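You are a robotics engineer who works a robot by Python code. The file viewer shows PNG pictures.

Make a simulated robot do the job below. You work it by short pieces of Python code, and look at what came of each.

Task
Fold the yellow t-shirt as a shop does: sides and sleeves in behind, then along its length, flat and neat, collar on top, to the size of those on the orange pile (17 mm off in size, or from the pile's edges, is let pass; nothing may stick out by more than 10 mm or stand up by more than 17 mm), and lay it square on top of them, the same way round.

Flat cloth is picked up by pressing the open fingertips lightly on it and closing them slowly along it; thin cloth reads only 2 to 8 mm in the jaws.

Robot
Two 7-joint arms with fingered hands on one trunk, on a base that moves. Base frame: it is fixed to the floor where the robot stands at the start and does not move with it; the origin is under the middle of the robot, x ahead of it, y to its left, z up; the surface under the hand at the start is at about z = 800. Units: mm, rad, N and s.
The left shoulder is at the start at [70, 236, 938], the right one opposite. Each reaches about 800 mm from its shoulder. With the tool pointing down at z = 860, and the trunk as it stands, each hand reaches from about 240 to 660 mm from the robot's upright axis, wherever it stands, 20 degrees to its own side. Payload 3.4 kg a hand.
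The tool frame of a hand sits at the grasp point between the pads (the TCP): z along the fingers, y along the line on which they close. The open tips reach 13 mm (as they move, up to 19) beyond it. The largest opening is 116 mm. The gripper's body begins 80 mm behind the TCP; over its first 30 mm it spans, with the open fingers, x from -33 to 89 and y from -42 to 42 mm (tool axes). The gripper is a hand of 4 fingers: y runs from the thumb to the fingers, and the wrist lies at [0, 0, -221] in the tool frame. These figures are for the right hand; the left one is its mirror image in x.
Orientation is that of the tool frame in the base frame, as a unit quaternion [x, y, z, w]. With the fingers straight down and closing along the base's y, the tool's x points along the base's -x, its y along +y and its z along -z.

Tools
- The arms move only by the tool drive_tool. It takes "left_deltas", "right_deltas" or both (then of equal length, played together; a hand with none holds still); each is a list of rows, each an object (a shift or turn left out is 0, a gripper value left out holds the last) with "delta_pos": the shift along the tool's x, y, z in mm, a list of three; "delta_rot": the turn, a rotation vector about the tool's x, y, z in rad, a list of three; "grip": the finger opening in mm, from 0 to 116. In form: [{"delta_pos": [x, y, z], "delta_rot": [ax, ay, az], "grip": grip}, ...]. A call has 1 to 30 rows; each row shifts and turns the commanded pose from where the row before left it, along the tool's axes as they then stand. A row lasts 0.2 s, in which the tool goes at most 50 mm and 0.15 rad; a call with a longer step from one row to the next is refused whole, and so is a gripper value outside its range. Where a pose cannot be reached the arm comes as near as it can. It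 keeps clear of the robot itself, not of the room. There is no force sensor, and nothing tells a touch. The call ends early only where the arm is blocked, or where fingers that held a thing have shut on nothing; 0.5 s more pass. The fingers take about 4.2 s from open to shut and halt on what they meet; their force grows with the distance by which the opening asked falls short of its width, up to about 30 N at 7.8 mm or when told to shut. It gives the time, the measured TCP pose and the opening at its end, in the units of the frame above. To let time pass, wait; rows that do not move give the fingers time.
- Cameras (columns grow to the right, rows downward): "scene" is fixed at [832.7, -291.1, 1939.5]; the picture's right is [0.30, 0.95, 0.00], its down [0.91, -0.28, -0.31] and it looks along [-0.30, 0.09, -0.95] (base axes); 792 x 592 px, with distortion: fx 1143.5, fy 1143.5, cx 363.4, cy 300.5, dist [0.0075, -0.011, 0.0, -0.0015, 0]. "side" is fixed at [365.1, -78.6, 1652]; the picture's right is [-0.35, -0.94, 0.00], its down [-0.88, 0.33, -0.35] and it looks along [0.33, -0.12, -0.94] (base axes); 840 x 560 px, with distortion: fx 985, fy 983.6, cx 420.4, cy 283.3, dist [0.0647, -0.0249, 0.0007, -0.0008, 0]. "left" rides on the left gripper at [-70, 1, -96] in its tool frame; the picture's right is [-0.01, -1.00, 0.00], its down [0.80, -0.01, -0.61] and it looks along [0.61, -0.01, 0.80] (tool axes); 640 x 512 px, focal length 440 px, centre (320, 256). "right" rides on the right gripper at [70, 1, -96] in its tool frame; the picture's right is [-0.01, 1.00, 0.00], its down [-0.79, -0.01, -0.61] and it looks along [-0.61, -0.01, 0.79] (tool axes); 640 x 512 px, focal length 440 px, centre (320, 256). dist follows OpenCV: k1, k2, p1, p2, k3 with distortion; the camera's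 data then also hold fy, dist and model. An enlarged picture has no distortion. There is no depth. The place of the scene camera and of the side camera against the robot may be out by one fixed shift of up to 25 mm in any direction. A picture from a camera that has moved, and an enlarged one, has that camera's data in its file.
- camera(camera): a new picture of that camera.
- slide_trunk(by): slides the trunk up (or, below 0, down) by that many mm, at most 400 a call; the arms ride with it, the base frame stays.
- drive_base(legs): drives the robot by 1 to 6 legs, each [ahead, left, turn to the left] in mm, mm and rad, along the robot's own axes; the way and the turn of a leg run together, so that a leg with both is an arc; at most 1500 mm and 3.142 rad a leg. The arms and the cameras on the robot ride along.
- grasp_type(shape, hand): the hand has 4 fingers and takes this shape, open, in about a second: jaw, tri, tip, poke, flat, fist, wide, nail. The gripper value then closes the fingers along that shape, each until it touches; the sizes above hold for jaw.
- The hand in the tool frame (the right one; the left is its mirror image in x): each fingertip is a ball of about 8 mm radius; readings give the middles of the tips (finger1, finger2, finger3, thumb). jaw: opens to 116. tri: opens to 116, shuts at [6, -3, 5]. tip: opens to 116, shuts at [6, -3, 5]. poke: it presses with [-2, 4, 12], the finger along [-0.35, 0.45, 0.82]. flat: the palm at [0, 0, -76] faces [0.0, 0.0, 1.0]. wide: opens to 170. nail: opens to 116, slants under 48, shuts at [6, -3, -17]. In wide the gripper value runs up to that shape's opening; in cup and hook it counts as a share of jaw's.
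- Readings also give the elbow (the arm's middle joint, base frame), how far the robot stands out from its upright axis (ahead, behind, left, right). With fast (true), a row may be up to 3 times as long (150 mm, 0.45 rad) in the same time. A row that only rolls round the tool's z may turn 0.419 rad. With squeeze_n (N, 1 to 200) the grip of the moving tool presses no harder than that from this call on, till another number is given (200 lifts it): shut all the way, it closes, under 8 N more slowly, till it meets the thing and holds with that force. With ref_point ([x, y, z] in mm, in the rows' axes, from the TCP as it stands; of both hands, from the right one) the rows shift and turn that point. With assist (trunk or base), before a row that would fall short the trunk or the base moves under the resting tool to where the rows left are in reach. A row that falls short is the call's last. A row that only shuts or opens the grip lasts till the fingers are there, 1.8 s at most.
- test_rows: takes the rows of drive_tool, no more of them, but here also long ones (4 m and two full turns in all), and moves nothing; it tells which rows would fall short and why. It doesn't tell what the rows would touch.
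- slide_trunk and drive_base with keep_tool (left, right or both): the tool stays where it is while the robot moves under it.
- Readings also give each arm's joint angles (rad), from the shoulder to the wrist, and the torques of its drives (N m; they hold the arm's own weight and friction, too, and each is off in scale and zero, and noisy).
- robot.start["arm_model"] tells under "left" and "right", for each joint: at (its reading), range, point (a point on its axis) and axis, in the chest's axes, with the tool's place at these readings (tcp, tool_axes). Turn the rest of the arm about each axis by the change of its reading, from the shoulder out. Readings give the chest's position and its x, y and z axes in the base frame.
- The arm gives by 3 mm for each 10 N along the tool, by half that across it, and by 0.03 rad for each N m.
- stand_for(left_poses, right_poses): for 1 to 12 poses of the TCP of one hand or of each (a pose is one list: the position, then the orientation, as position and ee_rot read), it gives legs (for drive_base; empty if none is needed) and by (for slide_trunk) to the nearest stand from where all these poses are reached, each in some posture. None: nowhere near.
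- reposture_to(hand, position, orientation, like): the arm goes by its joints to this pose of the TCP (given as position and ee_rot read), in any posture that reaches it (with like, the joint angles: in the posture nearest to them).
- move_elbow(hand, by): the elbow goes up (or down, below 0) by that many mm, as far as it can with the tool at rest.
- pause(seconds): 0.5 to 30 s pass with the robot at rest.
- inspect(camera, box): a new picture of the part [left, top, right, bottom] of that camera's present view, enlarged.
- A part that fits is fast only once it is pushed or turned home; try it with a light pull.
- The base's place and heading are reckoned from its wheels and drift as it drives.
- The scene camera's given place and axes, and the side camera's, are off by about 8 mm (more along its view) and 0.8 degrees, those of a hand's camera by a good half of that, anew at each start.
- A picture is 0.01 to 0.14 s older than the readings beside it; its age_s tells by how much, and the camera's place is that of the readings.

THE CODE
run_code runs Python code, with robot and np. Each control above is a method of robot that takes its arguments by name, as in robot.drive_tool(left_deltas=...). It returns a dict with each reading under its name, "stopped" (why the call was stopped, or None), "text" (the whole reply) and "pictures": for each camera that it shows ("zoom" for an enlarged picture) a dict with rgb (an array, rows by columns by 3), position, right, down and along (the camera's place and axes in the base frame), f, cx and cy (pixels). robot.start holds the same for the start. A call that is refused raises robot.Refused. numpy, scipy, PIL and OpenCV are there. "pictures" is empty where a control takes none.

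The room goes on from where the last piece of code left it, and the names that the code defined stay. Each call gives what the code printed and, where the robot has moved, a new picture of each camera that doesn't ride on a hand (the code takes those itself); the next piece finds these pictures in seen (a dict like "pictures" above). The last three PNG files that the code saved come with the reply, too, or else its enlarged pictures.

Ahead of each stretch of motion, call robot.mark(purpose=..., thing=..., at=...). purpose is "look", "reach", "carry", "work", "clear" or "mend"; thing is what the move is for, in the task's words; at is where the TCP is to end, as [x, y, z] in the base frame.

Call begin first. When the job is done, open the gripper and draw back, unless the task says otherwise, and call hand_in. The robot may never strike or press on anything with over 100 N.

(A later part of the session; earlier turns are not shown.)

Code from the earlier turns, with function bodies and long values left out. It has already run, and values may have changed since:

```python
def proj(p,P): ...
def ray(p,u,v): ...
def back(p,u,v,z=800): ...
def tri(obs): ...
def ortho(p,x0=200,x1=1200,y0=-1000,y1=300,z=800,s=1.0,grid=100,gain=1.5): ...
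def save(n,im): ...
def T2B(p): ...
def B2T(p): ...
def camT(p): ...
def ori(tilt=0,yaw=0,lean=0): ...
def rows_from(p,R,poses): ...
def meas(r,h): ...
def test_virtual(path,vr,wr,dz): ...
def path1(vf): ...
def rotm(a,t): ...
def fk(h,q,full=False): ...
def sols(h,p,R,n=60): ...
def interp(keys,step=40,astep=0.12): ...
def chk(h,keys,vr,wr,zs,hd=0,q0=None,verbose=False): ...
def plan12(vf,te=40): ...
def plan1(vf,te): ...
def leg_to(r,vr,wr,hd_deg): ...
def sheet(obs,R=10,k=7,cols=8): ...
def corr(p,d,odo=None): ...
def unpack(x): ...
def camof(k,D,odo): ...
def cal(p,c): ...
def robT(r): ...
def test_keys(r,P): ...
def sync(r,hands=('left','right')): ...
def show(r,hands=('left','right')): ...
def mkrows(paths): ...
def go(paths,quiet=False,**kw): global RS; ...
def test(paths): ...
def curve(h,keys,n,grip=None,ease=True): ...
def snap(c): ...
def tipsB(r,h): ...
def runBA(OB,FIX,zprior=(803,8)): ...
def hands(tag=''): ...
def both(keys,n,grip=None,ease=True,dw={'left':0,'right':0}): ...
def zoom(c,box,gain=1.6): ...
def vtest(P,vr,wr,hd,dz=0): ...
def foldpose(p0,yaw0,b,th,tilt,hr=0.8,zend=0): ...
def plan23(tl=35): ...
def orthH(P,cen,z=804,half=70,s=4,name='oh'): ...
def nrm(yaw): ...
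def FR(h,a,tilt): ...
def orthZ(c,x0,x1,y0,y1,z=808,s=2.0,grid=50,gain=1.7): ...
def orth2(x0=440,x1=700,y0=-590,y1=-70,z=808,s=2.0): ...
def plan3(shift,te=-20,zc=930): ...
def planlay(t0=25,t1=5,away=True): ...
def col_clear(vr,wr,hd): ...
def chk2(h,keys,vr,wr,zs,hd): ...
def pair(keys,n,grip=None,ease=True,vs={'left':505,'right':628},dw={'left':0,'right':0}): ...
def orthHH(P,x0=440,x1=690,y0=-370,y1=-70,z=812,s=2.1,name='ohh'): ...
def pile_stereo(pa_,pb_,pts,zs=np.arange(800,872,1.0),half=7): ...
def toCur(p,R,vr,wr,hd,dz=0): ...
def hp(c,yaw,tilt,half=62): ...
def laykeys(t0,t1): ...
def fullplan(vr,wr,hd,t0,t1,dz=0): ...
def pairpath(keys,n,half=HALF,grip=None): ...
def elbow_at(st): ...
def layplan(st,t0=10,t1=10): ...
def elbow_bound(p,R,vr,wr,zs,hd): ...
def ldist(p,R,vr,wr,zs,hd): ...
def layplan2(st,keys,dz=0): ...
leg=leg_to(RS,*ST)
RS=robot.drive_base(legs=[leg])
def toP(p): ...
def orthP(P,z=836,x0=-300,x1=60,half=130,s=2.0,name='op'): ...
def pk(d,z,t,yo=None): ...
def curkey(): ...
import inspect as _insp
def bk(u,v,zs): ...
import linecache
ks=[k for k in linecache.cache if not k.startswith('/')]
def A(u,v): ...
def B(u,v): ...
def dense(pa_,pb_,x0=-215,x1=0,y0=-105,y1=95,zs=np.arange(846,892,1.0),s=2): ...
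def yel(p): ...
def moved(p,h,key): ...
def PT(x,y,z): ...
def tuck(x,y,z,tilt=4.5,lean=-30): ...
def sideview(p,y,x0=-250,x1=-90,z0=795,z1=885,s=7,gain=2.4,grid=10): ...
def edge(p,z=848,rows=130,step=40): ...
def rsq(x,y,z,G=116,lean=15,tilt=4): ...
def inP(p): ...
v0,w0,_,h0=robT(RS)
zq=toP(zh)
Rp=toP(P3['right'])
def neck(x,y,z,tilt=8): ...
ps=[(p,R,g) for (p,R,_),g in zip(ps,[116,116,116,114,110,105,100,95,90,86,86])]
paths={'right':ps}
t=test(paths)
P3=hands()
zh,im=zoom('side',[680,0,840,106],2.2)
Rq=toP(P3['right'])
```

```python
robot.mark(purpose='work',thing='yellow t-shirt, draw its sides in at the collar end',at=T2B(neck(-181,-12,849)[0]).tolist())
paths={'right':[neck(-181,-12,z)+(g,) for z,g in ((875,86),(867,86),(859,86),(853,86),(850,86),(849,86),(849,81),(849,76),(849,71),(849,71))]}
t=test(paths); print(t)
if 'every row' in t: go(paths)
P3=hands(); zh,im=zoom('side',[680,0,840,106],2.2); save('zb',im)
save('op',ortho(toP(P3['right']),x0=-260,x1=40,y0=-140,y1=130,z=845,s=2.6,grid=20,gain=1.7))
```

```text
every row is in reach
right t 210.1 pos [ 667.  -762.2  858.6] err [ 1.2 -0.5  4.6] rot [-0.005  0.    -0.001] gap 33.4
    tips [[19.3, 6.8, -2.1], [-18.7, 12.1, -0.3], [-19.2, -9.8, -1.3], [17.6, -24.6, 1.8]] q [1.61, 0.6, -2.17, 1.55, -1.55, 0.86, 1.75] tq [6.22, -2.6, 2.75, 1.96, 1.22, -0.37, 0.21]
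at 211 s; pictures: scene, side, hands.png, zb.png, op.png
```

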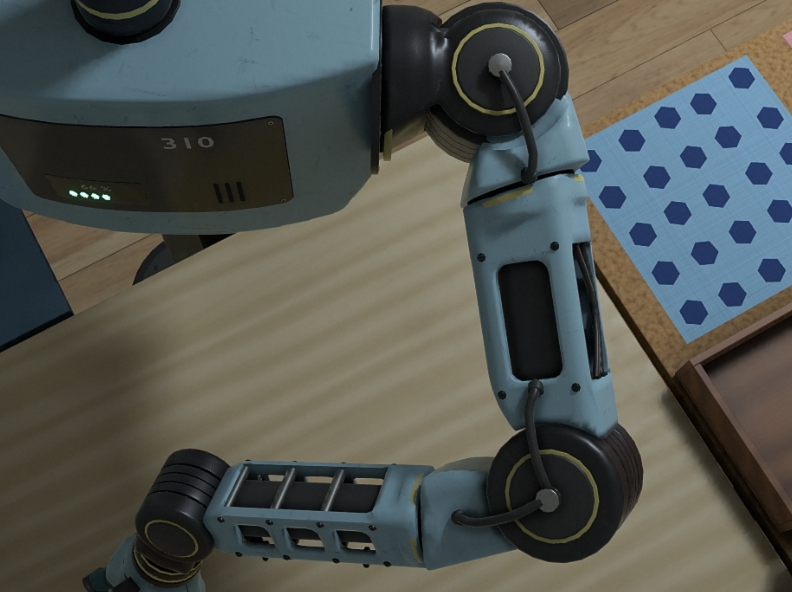

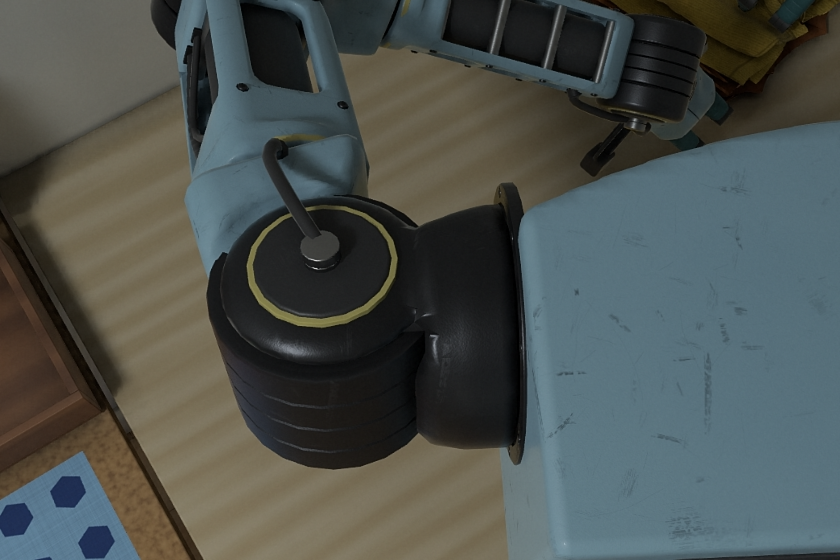

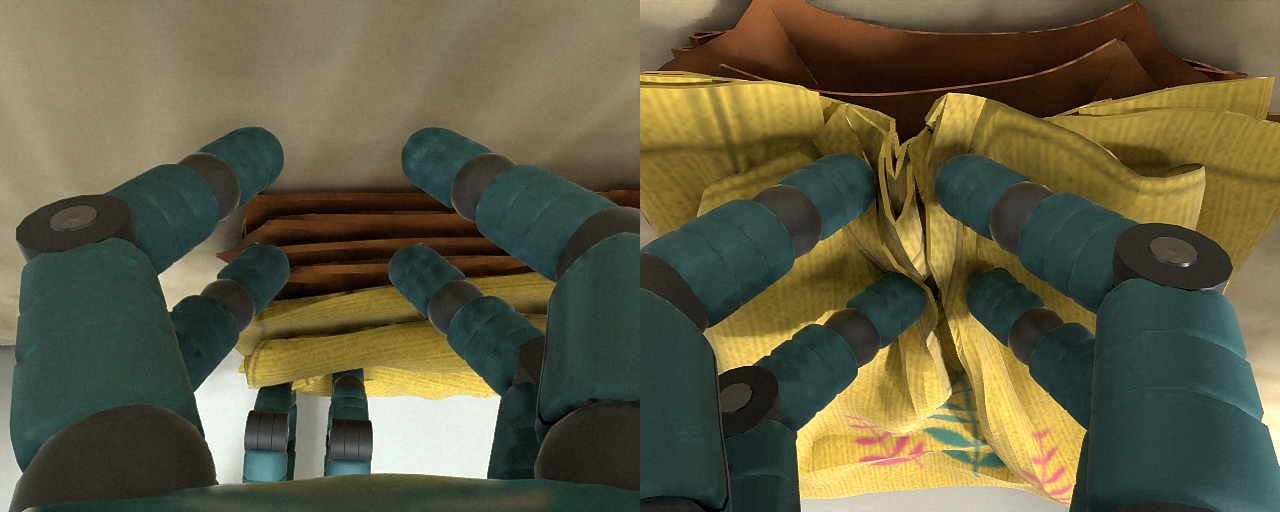

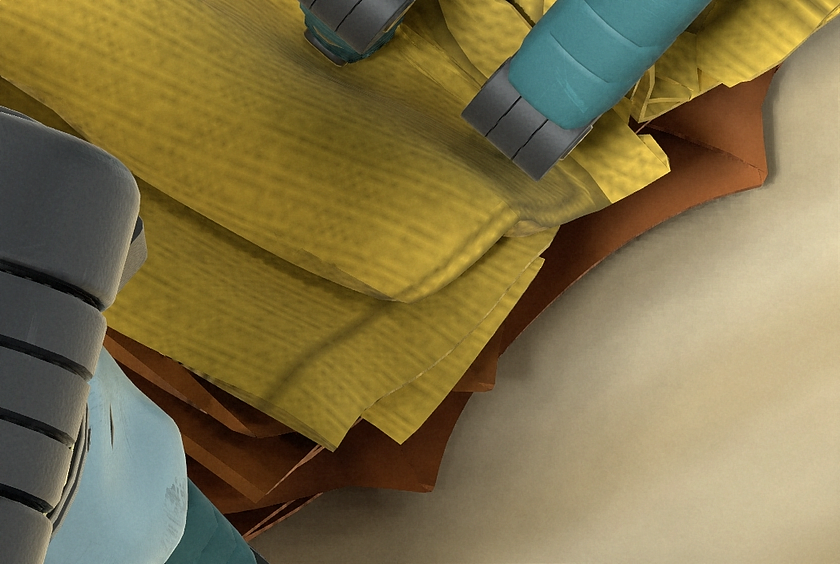

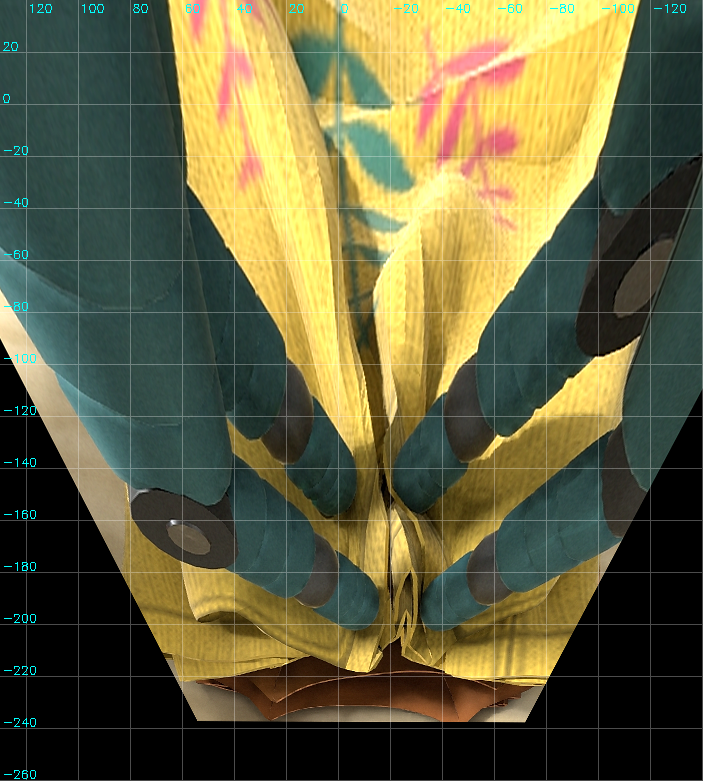

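```python
print(RS['text'][:1500])
robot.mark(purpose='mend',thing='yellow t-shirt, spread the bunched collar flat again',at=T2B(neck(-181,-12,860)[0]).tolist())
paths={'right':[neck(-181,-12,z)+(g,) for z,g in ((850.5,78),(852,78),(853.5,78),(855,78),(856,78),(857,78),(858,78),(858.5,78),(859,78),(859.2,78))]}
t=test(paths); print(t)
if 'every row' in t: go(paths)
P3=hands(); zh,im=zoom('side',[680,0,840,106],2.2); save('zb',im)
save('op',ortho(toP(P3['right']),x0=-260,x1=40,y0=-140,y1=130,z=850,s=2.6,grid=20,gain=1.7))
```

```text
time: 210.1
left_position: [759.4, -467.4, 844.5]
left_ee_rot: [0.811, -0.523, 0.239, 0.106]
left_finger_gap: 30.1
left_shape: jaw
left_fingertips: [[-19.1, 23.3, 4.2], [18.8, 22.9, 4.8], [19.3, -23.1, 5.5], [-17.0, -22.5, 5.1]]
left_joint angles: [1.302, 0.307, -1.99, 1.822, -2.52, 0.932, 2.669]
left_joint torques: [11.59, -1.52, 5.68, 1.81, -0.46, -0.07, 0.01]
left_elbow: [778.0, -109.0, 1165.0]
right_position: [814.1, -602.6, 858.6]
right_ee_rot: [-0.22, 0.973, 0.013, 0.068]
right_finger_gap: 33.4
right_shape: jaw
right_fingertips: [[19.3, 6.8, -2.1], [-18.7, 12.1, -0.3], [-19.2, -9.8, -1.3], [17.6, -24.6, 1.8]]
right_joint angles: [1.614, 0.604, -2.168, 1.55, -1.55, 0.864, 1.752]
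right_joint torques: [6.22, -2.6, 2.75, 1.96, 1.22, -0.37, 0.21]
right_elbow: [557.0, -737.0, 1241.0]
right joints allow a turn about the tool's z of: [1.222, -4.712]
trunk travel left (down, up): [-755.0, 185.0]
robot x, y, heading: [377.3, -286.3, -0.311]
stands out: [570.0, 260.0, 360.0, 450.0]
chest position: [379.8, -289.2, 1246.9]
chest axes: [[0.9516, -0.3073, -0.0018], [0.3073, 0.9516, 0.0], [0.0017, -0.0006, 1.0]]
every row is in reach
right t 214.0 pos [ 666.3 -761.5  865.1] err [0.4 0.2 0.9] rot [-0.001 -0.004 -0.   ] gap 20.2
    tips [[19.3, 15.5, 3.5], [-18.9, 15.9, 4.3], [-18.7, -13.8, 4.3], [18.7, -17.7, 4.3]] q [1.63, 0.62, -2.17, 1.58, -1.56, 0.87, 1.76] tq [10.97, 0.19, 5.38, -1.03, -0.09, -0.26, 0.04]
at 214 s; pictures: scene, side, hands.png, zb.png, op.png
```

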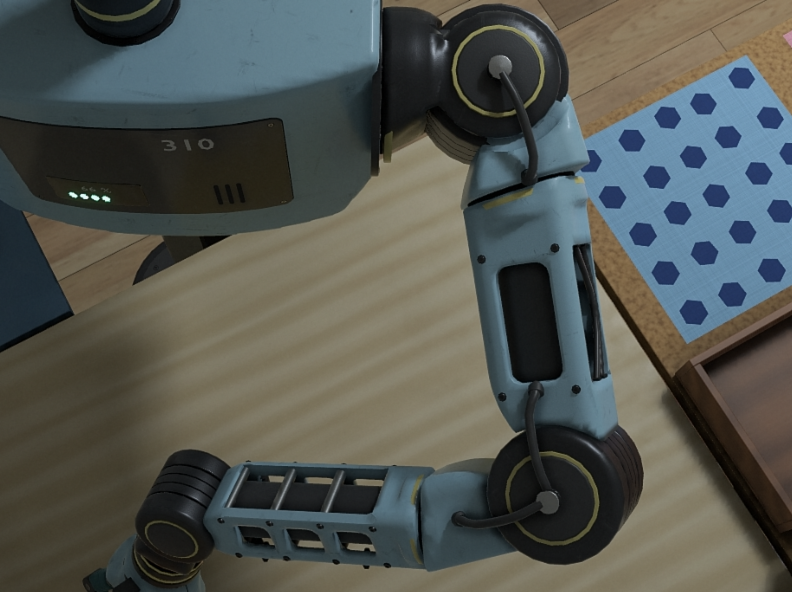

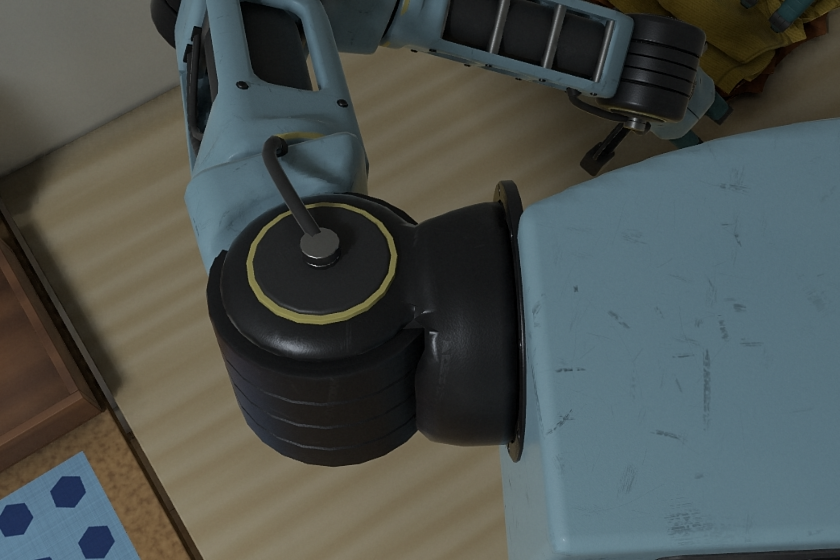

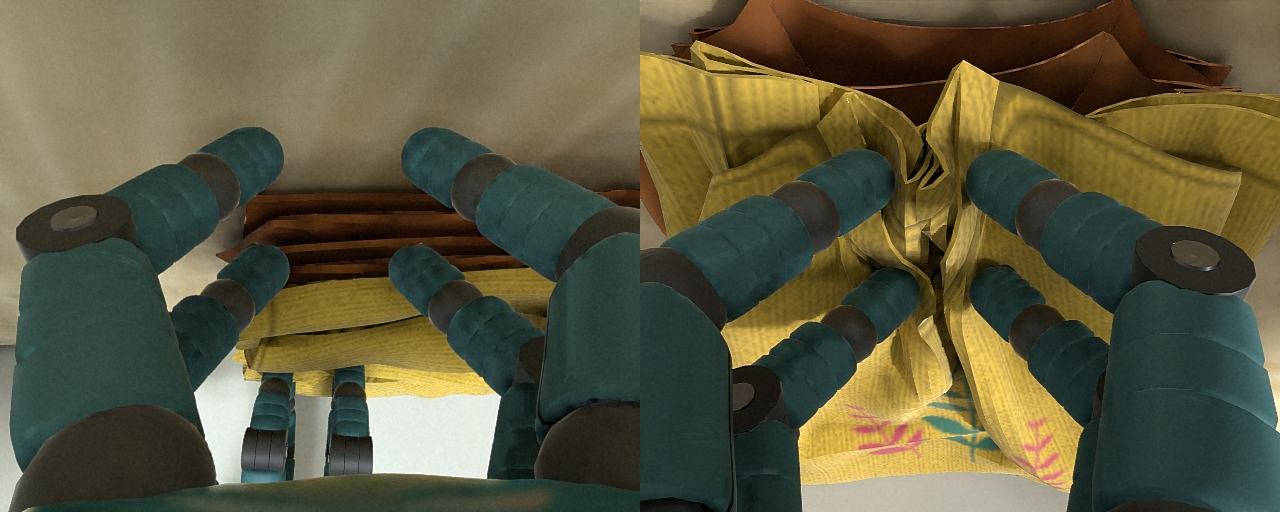

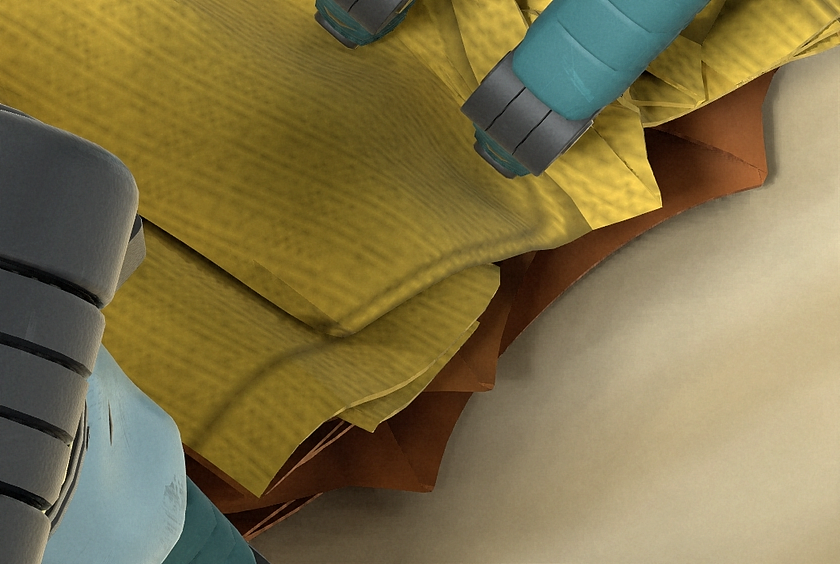

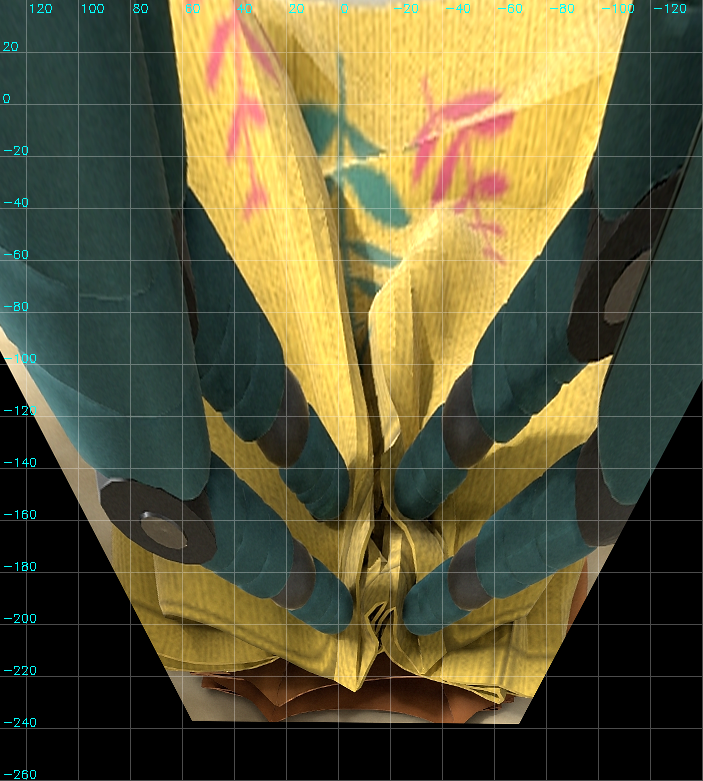

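```python
paths={'right':[neck(-181,-13,z)+(g,) for z,g in ((860,88),(860.6,88),(861,88),(861.2,88),(861.4,88),(861.5,88),(861.6,88),(861.7,88),(861.8,88),(861.9,88),(862,88),(862.1,88))]}
go(paths)
P3=hands(); zh,im=zoom('side',[680,0,840,106],2.2); save('zb',im)
save('op',ortho(toP(P3['right']),x0=-260,x1=40,y0=-140,y1=130,z=850,s=2.6,grid=20,gain=1.7))
```

```text
right t 217.2 pos [ 666.8 -763.1  866.3] err [ 0.8 -0.4 -0.8] rot [-0.001 -0.004 -0.   ] gap 54.7
    tips [[19.4, 35.0, 5.2], [-18.8, 35.3, 4.8], [-18.9, -35.3, 5.5], [17.9, -35.9, 4.0]] q [1.63, 0.62, -2.16, 1.58, -1.55, 0.87, 1.76] tq [11.69, -0.58, 5.79, -0.72, -0.07, -0.18, 0.05]
at 217 s; pictures: scene, side, hands.png, zb.png, op.png
```

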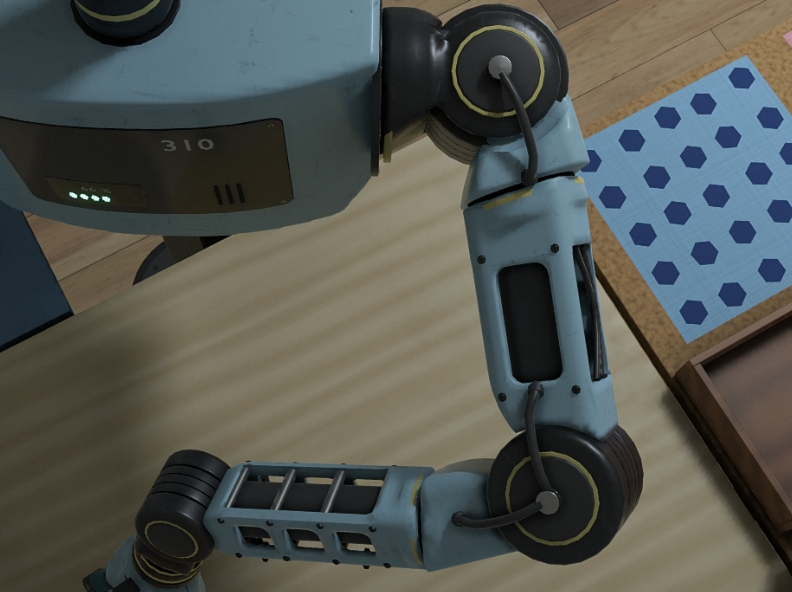

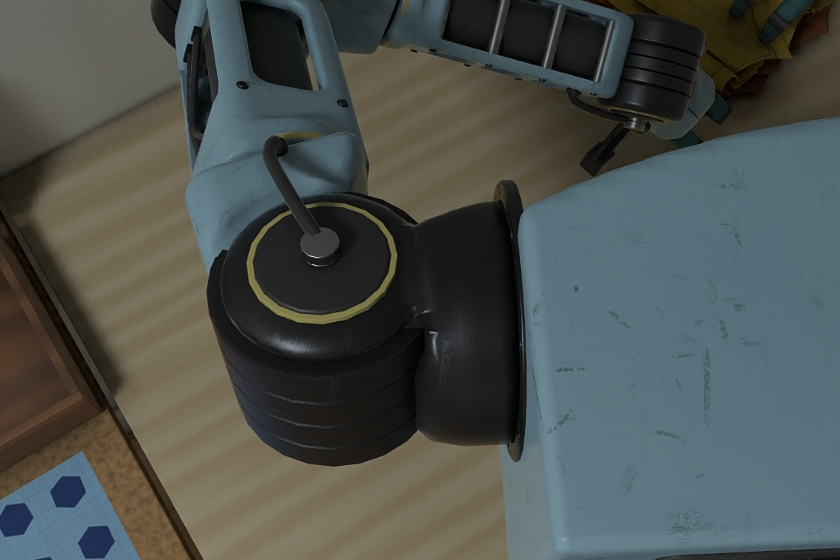

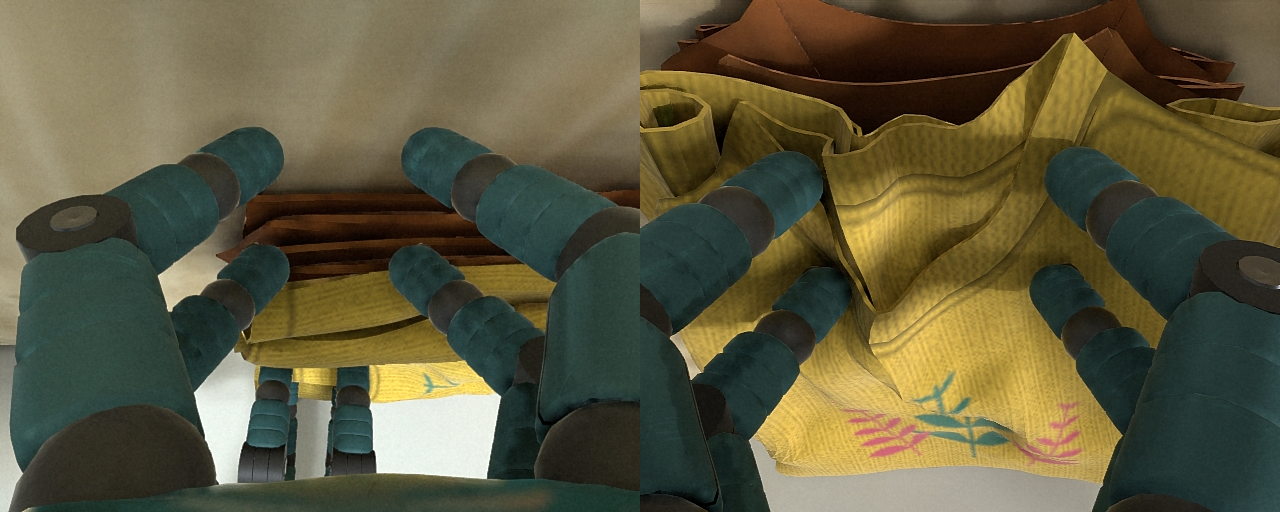

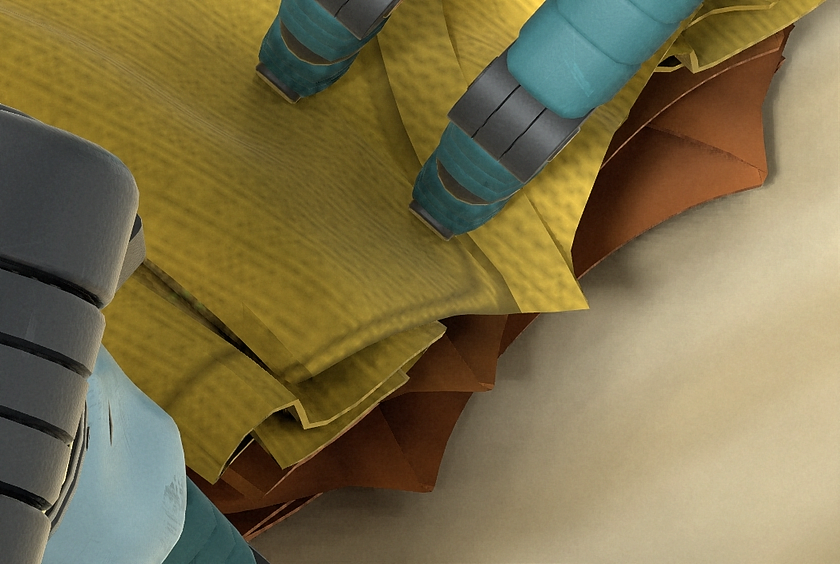

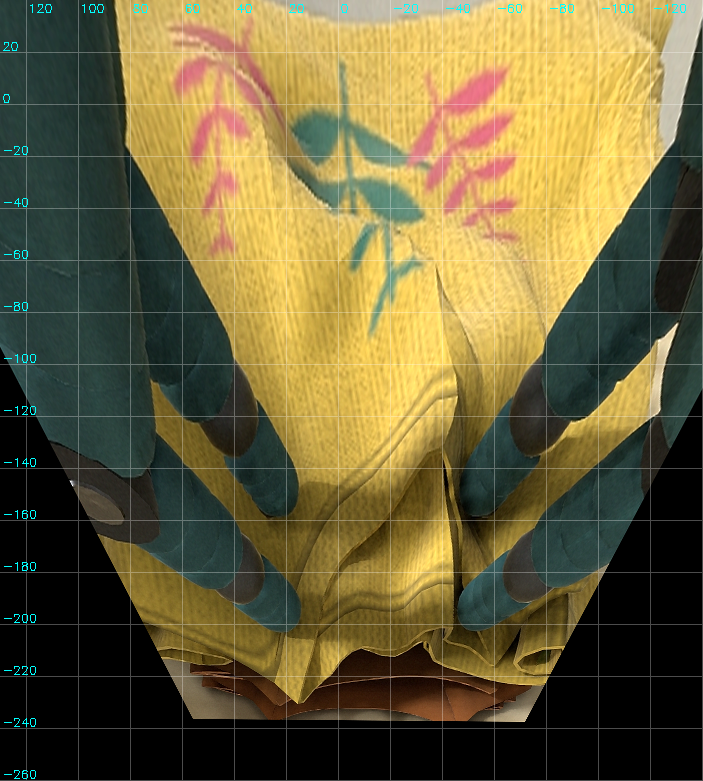

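```python
r=robot.camera(camera='right'); print(r['text'][:1200])
z1,i1=zoom('right',[0,30,300,270],1.7); z2,i2=zoom('right',[340,20,640,260],1.7); save('zz',np.hstack([i1,i2]))
zl5,_=zoom('left',[170,140,560,430],2.0); q=toP(zl5); save('sv',sideview(q,83,z1=895,z0=815))
```

```text
taken
at 217 s; pictures: zz.png, sv.png
```

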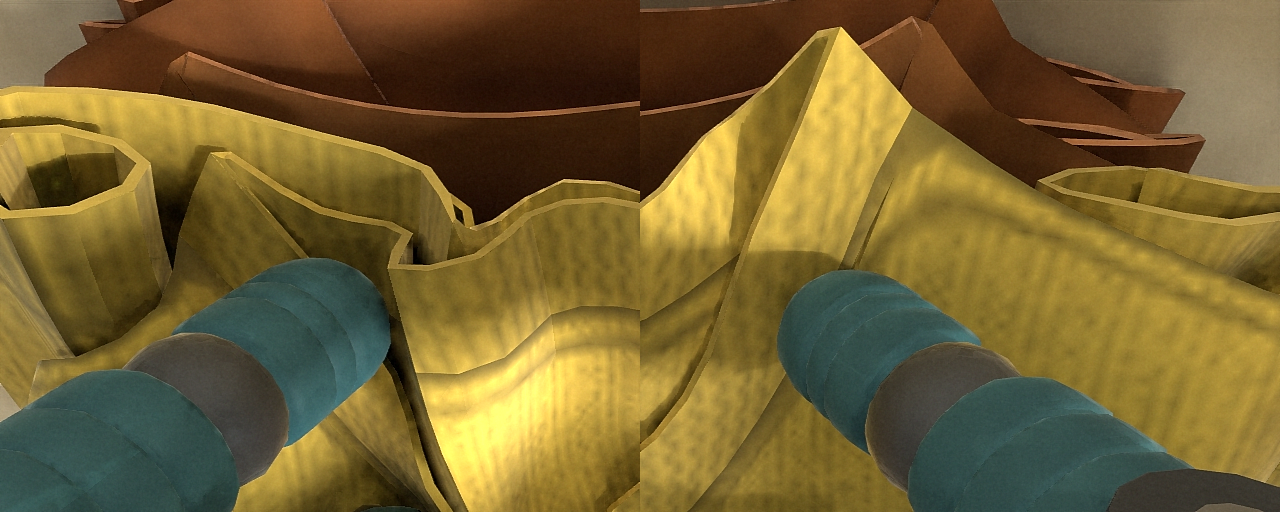

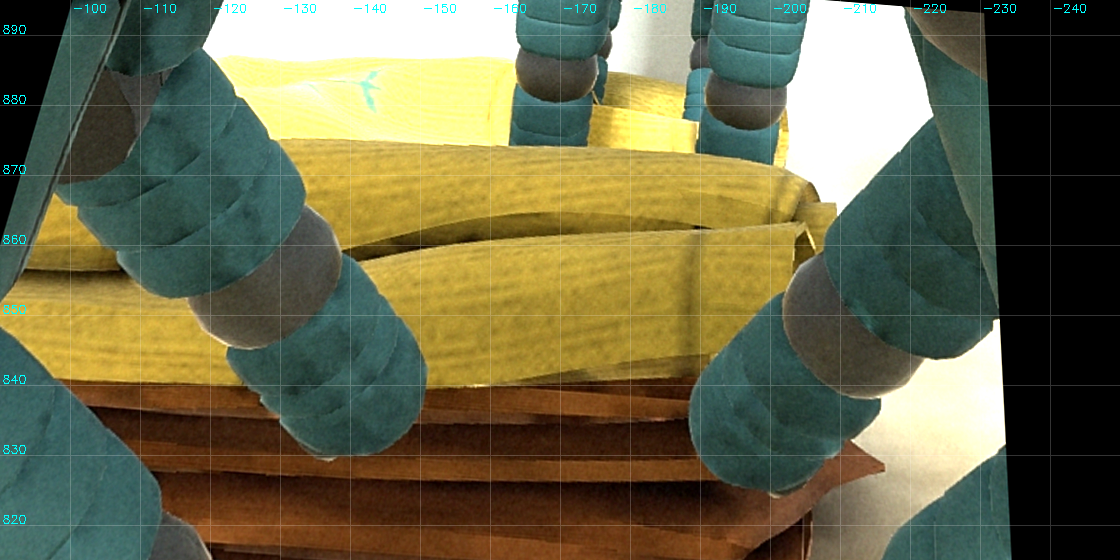

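```python
robot.mark(purpose='mend',thing='yellow t-shirt, lift the fingers off the bunched collar',at=T2B(neck(-186,-12,935)[0]).tolist())
paths={'right':[neck(x,-13,z)+(88,) for x,z in ((-181,865),(-181,871),(-181,880),(-182,892),(-183,906),(-184,919),(-185,929),(-186,935))]}
t=test(paths); print(t)
if 'every row' in t: go(paths)
print(B2T(RS['right_elbow']))
P3=hands(); zh,im=zoom('side',[680,0,840,106],2.2); save('zb',im)
save('op',ortho(toP(P3['right']),x0=-260,x1=40,y0=-140,y1=130,z=852,s=2.6,grid=20,gain=1.7))
```

```text
every row is in reach
right t 219.8 pos [ 661.2 -763.9  939.3] err [ 0.  -0.1 -0.7] rot [-0.001 -0.004 -0.   ] gap 88.2
    tips [[19.1, 53.0, 4.9], [-18.1, 52.1, 6.2], [-19.6, -51.6, 4.7], [18.0, -51.5, 5.0]] q [1.78, 0.71, -2.11, 1.71, -1.49, 1.02, 1.76] tq [11.56, -1.26, 6.04, -0.9, -0.12, -0.17, 0.09]
[ 359.927 -851.215 1278.9  ]
at 220 s; pictures: scene, side, hands.png, zb.png, op.png
```

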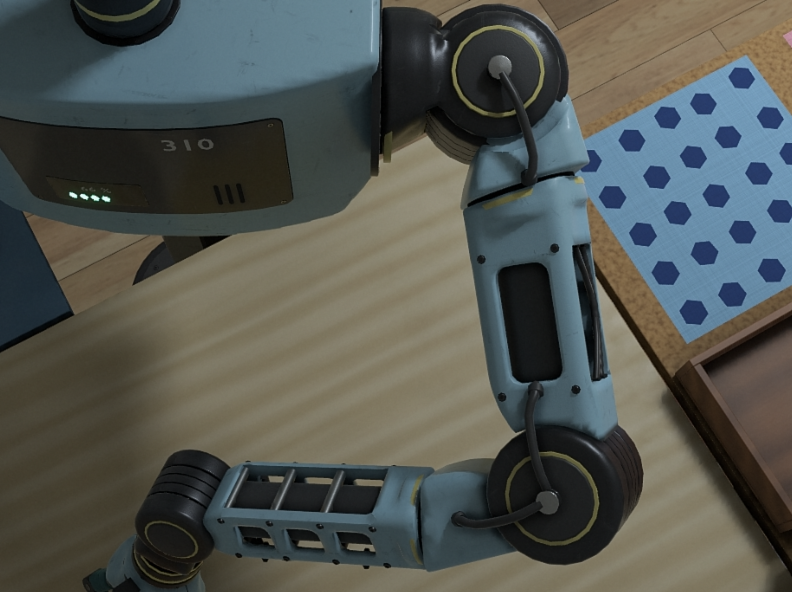

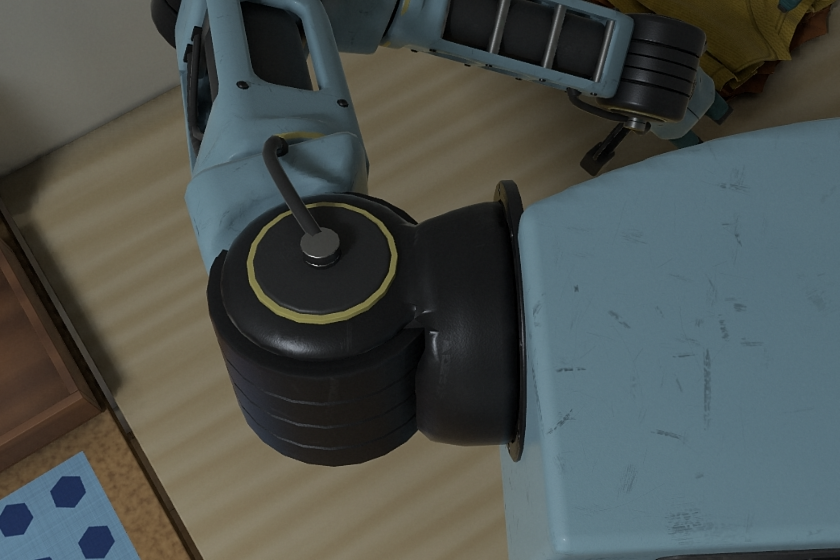

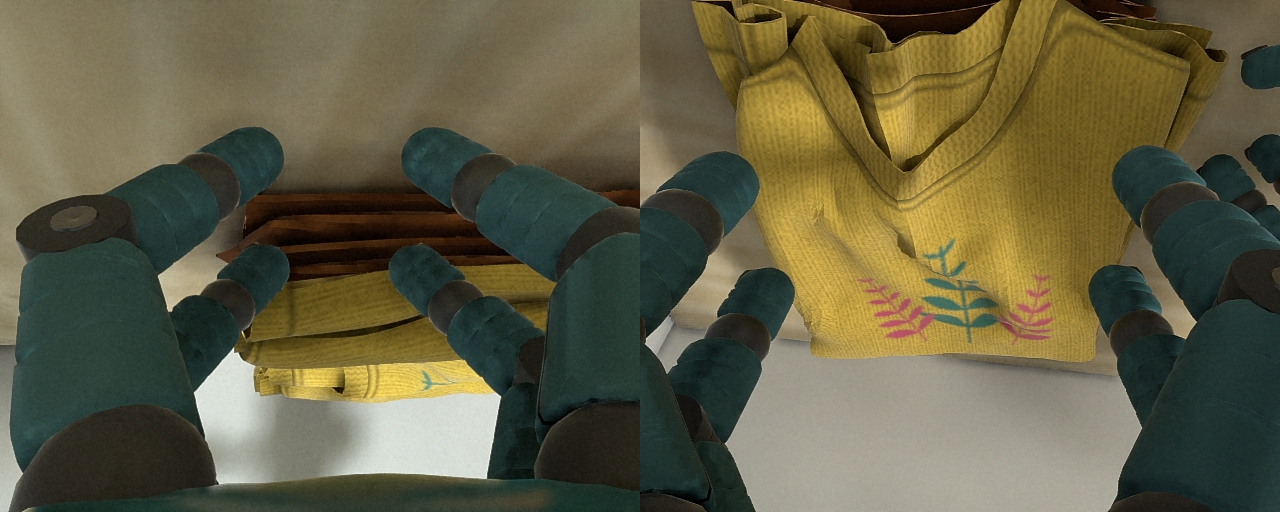

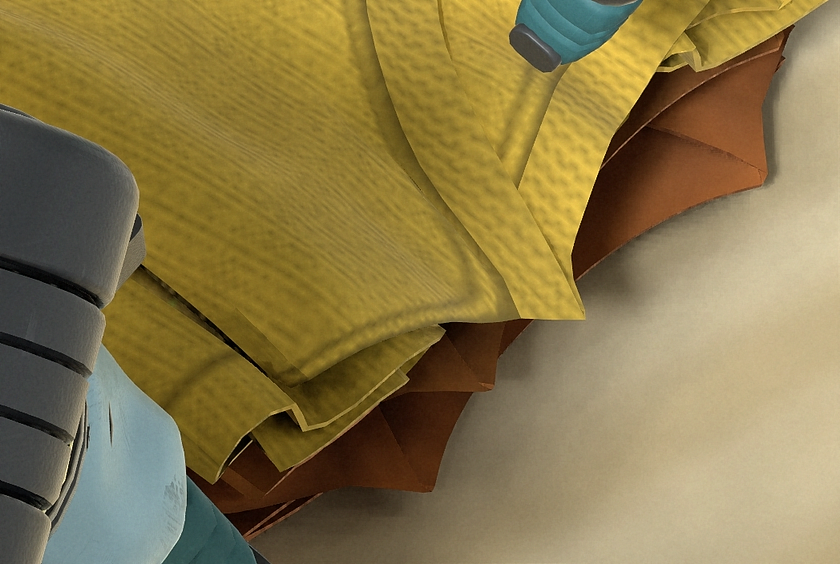

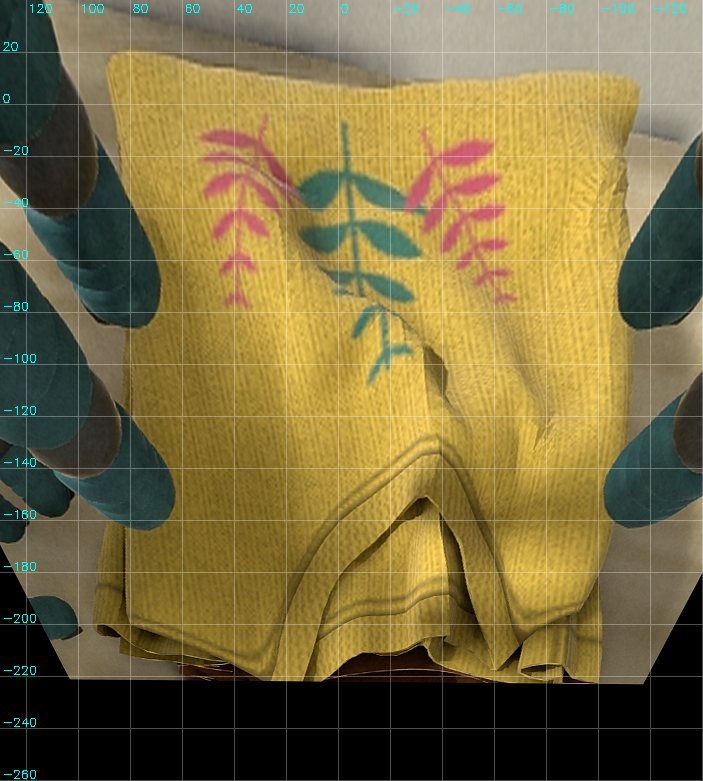

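```python
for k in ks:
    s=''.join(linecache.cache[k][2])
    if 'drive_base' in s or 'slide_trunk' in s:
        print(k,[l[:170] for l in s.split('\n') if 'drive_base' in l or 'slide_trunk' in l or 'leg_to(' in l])
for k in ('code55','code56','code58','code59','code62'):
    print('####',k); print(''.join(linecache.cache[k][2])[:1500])
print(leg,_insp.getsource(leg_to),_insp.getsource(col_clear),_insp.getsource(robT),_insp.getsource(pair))
ps=curve('right',[rsq(-172,-110,895,lean=14),rsq(-166,-123,862,lean=20),rsq(-165,-123,834,lean=20)],13,116)
for p,R,g in ps: print(inP(p+R@[0,-66,5]).round(0),inP(p+R@[0,66,5]).round(0),(p-221*R[:,2]).round(0),round(elbow_bound(p,R,v0,w0,1247,h0)[0]))
print(test({'right':ps}))
```

```text
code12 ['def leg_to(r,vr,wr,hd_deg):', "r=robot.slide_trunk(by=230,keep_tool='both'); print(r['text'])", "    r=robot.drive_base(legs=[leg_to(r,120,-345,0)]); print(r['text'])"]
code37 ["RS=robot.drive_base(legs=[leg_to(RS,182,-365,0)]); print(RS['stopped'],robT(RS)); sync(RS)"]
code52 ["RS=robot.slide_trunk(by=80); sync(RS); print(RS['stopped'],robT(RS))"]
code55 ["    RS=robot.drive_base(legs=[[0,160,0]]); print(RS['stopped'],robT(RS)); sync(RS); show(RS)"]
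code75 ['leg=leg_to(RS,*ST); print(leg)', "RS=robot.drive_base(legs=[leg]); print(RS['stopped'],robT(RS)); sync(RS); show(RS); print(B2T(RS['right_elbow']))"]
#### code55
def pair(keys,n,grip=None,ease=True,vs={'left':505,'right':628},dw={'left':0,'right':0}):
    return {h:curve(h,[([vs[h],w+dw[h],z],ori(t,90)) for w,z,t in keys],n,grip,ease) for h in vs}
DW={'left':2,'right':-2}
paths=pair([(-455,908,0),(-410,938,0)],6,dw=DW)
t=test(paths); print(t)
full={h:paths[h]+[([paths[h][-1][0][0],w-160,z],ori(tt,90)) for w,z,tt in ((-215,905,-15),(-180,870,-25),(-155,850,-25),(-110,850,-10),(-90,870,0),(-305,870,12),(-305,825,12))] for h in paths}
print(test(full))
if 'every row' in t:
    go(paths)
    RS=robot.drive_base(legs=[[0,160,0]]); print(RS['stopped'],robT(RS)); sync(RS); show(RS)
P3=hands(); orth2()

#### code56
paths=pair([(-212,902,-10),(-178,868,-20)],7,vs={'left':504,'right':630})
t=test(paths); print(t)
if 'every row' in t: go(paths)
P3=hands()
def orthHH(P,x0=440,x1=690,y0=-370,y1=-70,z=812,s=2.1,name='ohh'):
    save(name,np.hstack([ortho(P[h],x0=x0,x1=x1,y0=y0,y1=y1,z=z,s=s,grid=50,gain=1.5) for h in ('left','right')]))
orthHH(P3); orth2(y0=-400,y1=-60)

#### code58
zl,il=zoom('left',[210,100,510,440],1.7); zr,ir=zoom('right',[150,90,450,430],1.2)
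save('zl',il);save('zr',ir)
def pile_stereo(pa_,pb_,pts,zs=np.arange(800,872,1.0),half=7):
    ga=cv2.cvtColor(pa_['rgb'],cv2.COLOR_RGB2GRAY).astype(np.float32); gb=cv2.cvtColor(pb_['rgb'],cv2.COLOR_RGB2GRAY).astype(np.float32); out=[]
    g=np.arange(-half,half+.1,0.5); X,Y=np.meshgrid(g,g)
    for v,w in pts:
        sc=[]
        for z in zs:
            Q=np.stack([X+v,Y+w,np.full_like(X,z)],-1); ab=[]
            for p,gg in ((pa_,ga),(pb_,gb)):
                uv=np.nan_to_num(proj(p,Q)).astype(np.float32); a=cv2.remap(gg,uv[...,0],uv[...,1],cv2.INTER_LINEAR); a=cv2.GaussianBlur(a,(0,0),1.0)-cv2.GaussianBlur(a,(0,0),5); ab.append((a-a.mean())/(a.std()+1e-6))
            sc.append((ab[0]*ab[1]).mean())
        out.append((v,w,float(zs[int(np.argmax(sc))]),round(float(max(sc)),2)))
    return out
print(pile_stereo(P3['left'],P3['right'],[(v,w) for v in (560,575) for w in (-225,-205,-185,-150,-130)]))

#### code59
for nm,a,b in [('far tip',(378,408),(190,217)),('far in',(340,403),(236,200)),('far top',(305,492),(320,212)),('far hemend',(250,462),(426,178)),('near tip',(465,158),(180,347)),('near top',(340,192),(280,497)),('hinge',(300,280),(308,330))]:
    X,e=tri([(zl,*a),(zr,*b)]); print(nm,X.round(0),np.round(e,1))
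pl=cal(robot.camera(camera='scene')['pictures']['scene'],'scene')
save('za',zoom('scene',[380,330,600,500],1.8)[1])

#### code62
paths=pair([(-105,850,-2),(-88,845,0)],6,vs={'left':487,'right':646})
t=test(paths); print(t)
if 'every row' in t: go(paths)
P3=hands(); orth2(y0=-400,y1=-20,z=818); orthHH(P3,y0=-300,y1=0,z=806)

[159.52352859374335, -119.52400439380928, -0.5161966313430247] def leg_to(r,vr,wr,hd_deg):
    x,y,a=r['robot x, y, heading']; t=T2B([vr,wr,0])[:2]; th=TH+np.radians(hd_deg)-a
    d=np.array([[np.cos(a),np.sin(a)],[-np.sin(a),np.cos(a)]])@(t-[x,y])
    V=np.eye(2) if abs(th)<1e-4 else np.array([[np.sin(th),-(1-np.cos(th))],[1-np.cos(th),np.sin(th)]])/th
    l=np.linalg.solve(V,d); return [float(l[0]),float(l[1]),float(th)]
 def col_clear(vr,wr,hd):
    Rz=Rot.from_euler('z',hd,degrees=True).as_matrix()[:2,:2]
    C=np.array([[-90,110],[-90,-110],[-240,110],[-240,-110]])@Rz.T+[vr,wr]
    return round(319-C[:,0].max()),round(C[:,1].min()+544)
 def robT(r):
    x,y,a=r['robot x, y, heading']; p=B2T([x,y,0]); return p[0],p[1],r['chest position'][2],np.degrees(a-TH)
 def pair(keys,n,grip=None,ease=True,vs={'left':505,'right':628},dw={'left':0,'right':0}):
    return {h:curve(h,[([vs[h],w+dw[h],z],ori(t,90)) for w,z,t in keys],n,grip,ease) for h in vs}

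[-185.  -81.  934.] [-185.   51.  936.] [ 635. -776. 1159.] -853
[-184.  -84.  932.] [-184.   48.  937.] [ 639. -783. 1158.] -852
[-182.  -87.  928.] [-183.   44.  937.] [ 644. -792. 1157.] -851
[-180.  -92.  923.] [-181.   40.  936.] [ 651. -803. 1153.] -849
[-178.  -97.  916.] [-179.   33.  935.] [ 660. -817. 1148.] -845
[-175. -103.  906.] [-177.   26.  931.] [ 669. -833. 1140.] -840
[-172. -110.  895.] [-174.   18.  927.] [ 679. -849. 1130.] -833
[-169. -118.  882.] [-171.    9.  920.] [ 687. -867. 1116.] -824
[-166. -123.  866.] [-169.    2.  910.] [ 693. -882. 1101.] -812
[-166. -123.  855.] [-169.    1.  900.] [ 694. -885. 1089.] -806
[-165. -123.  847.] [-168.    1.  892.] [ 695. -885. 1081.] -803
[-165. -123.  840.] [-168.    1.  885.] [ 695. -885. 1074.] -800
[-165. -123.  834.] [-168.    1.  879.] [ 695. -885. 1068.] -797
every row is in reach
at 220 s; pictures: scene, side
```

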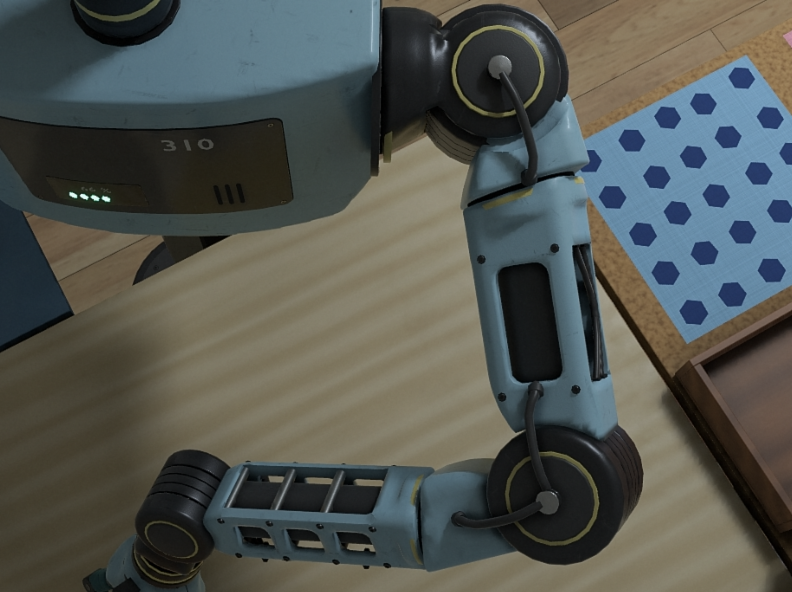

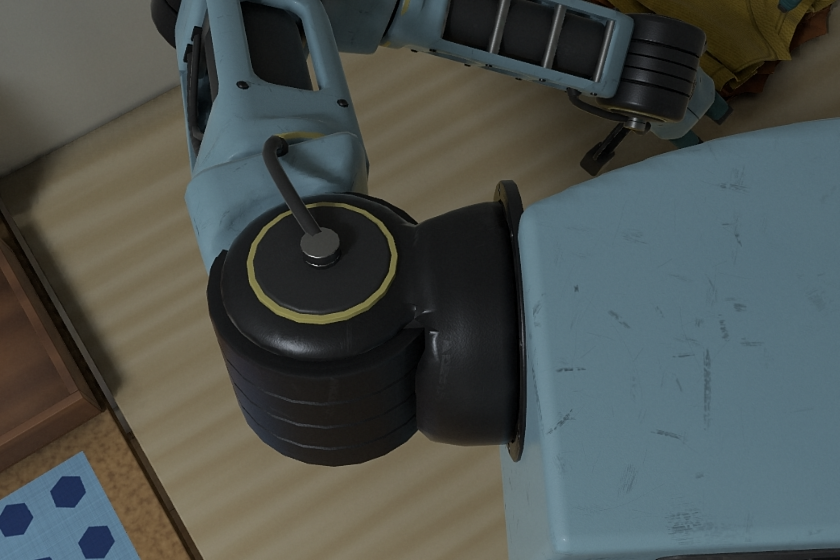

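```python
robot.mark(purpose='mend',thing='top orange shirt, nudged 12 mm aside: push it back square on the pile',at=T2B(rsq(-165,-105,833,lean=20)[0]).tolist())
ps2=[rsq(-165,y,833,lean=20)+(116,) for y in (-120,-116,-112,-108.5,-106,-105)]
paths={'right':ps+ps2}
t=test(paths); print(t)
if 'every row' in t: go(paths)
P3=hands(); zh,im=zoom('side',[680,0,840,106],2.2); save('zb',im)
```

```text
every row is in reach
right t 224.2 pos [ 688.6 -790.6  859.5] err [ 0.9 -0.5 -0.7] rot [ 0.    -0.002  0.002] gap 115.7
    tips [[19.0, 66.1, 3.8], [-18.8, 66.3, 3.3], [-19.3, -66.6, 4.8], [18.7, -66.1, 4.4]] q [1.4, 0.47, -1.92, 0.92, -1.05, 1.2, 1.1] tq [13.4, 0.28, 4.79, -0.58, 0.31, 0.03, 0.07]
at 224 s; pictures: scene, side, hands.png, zb.png
```

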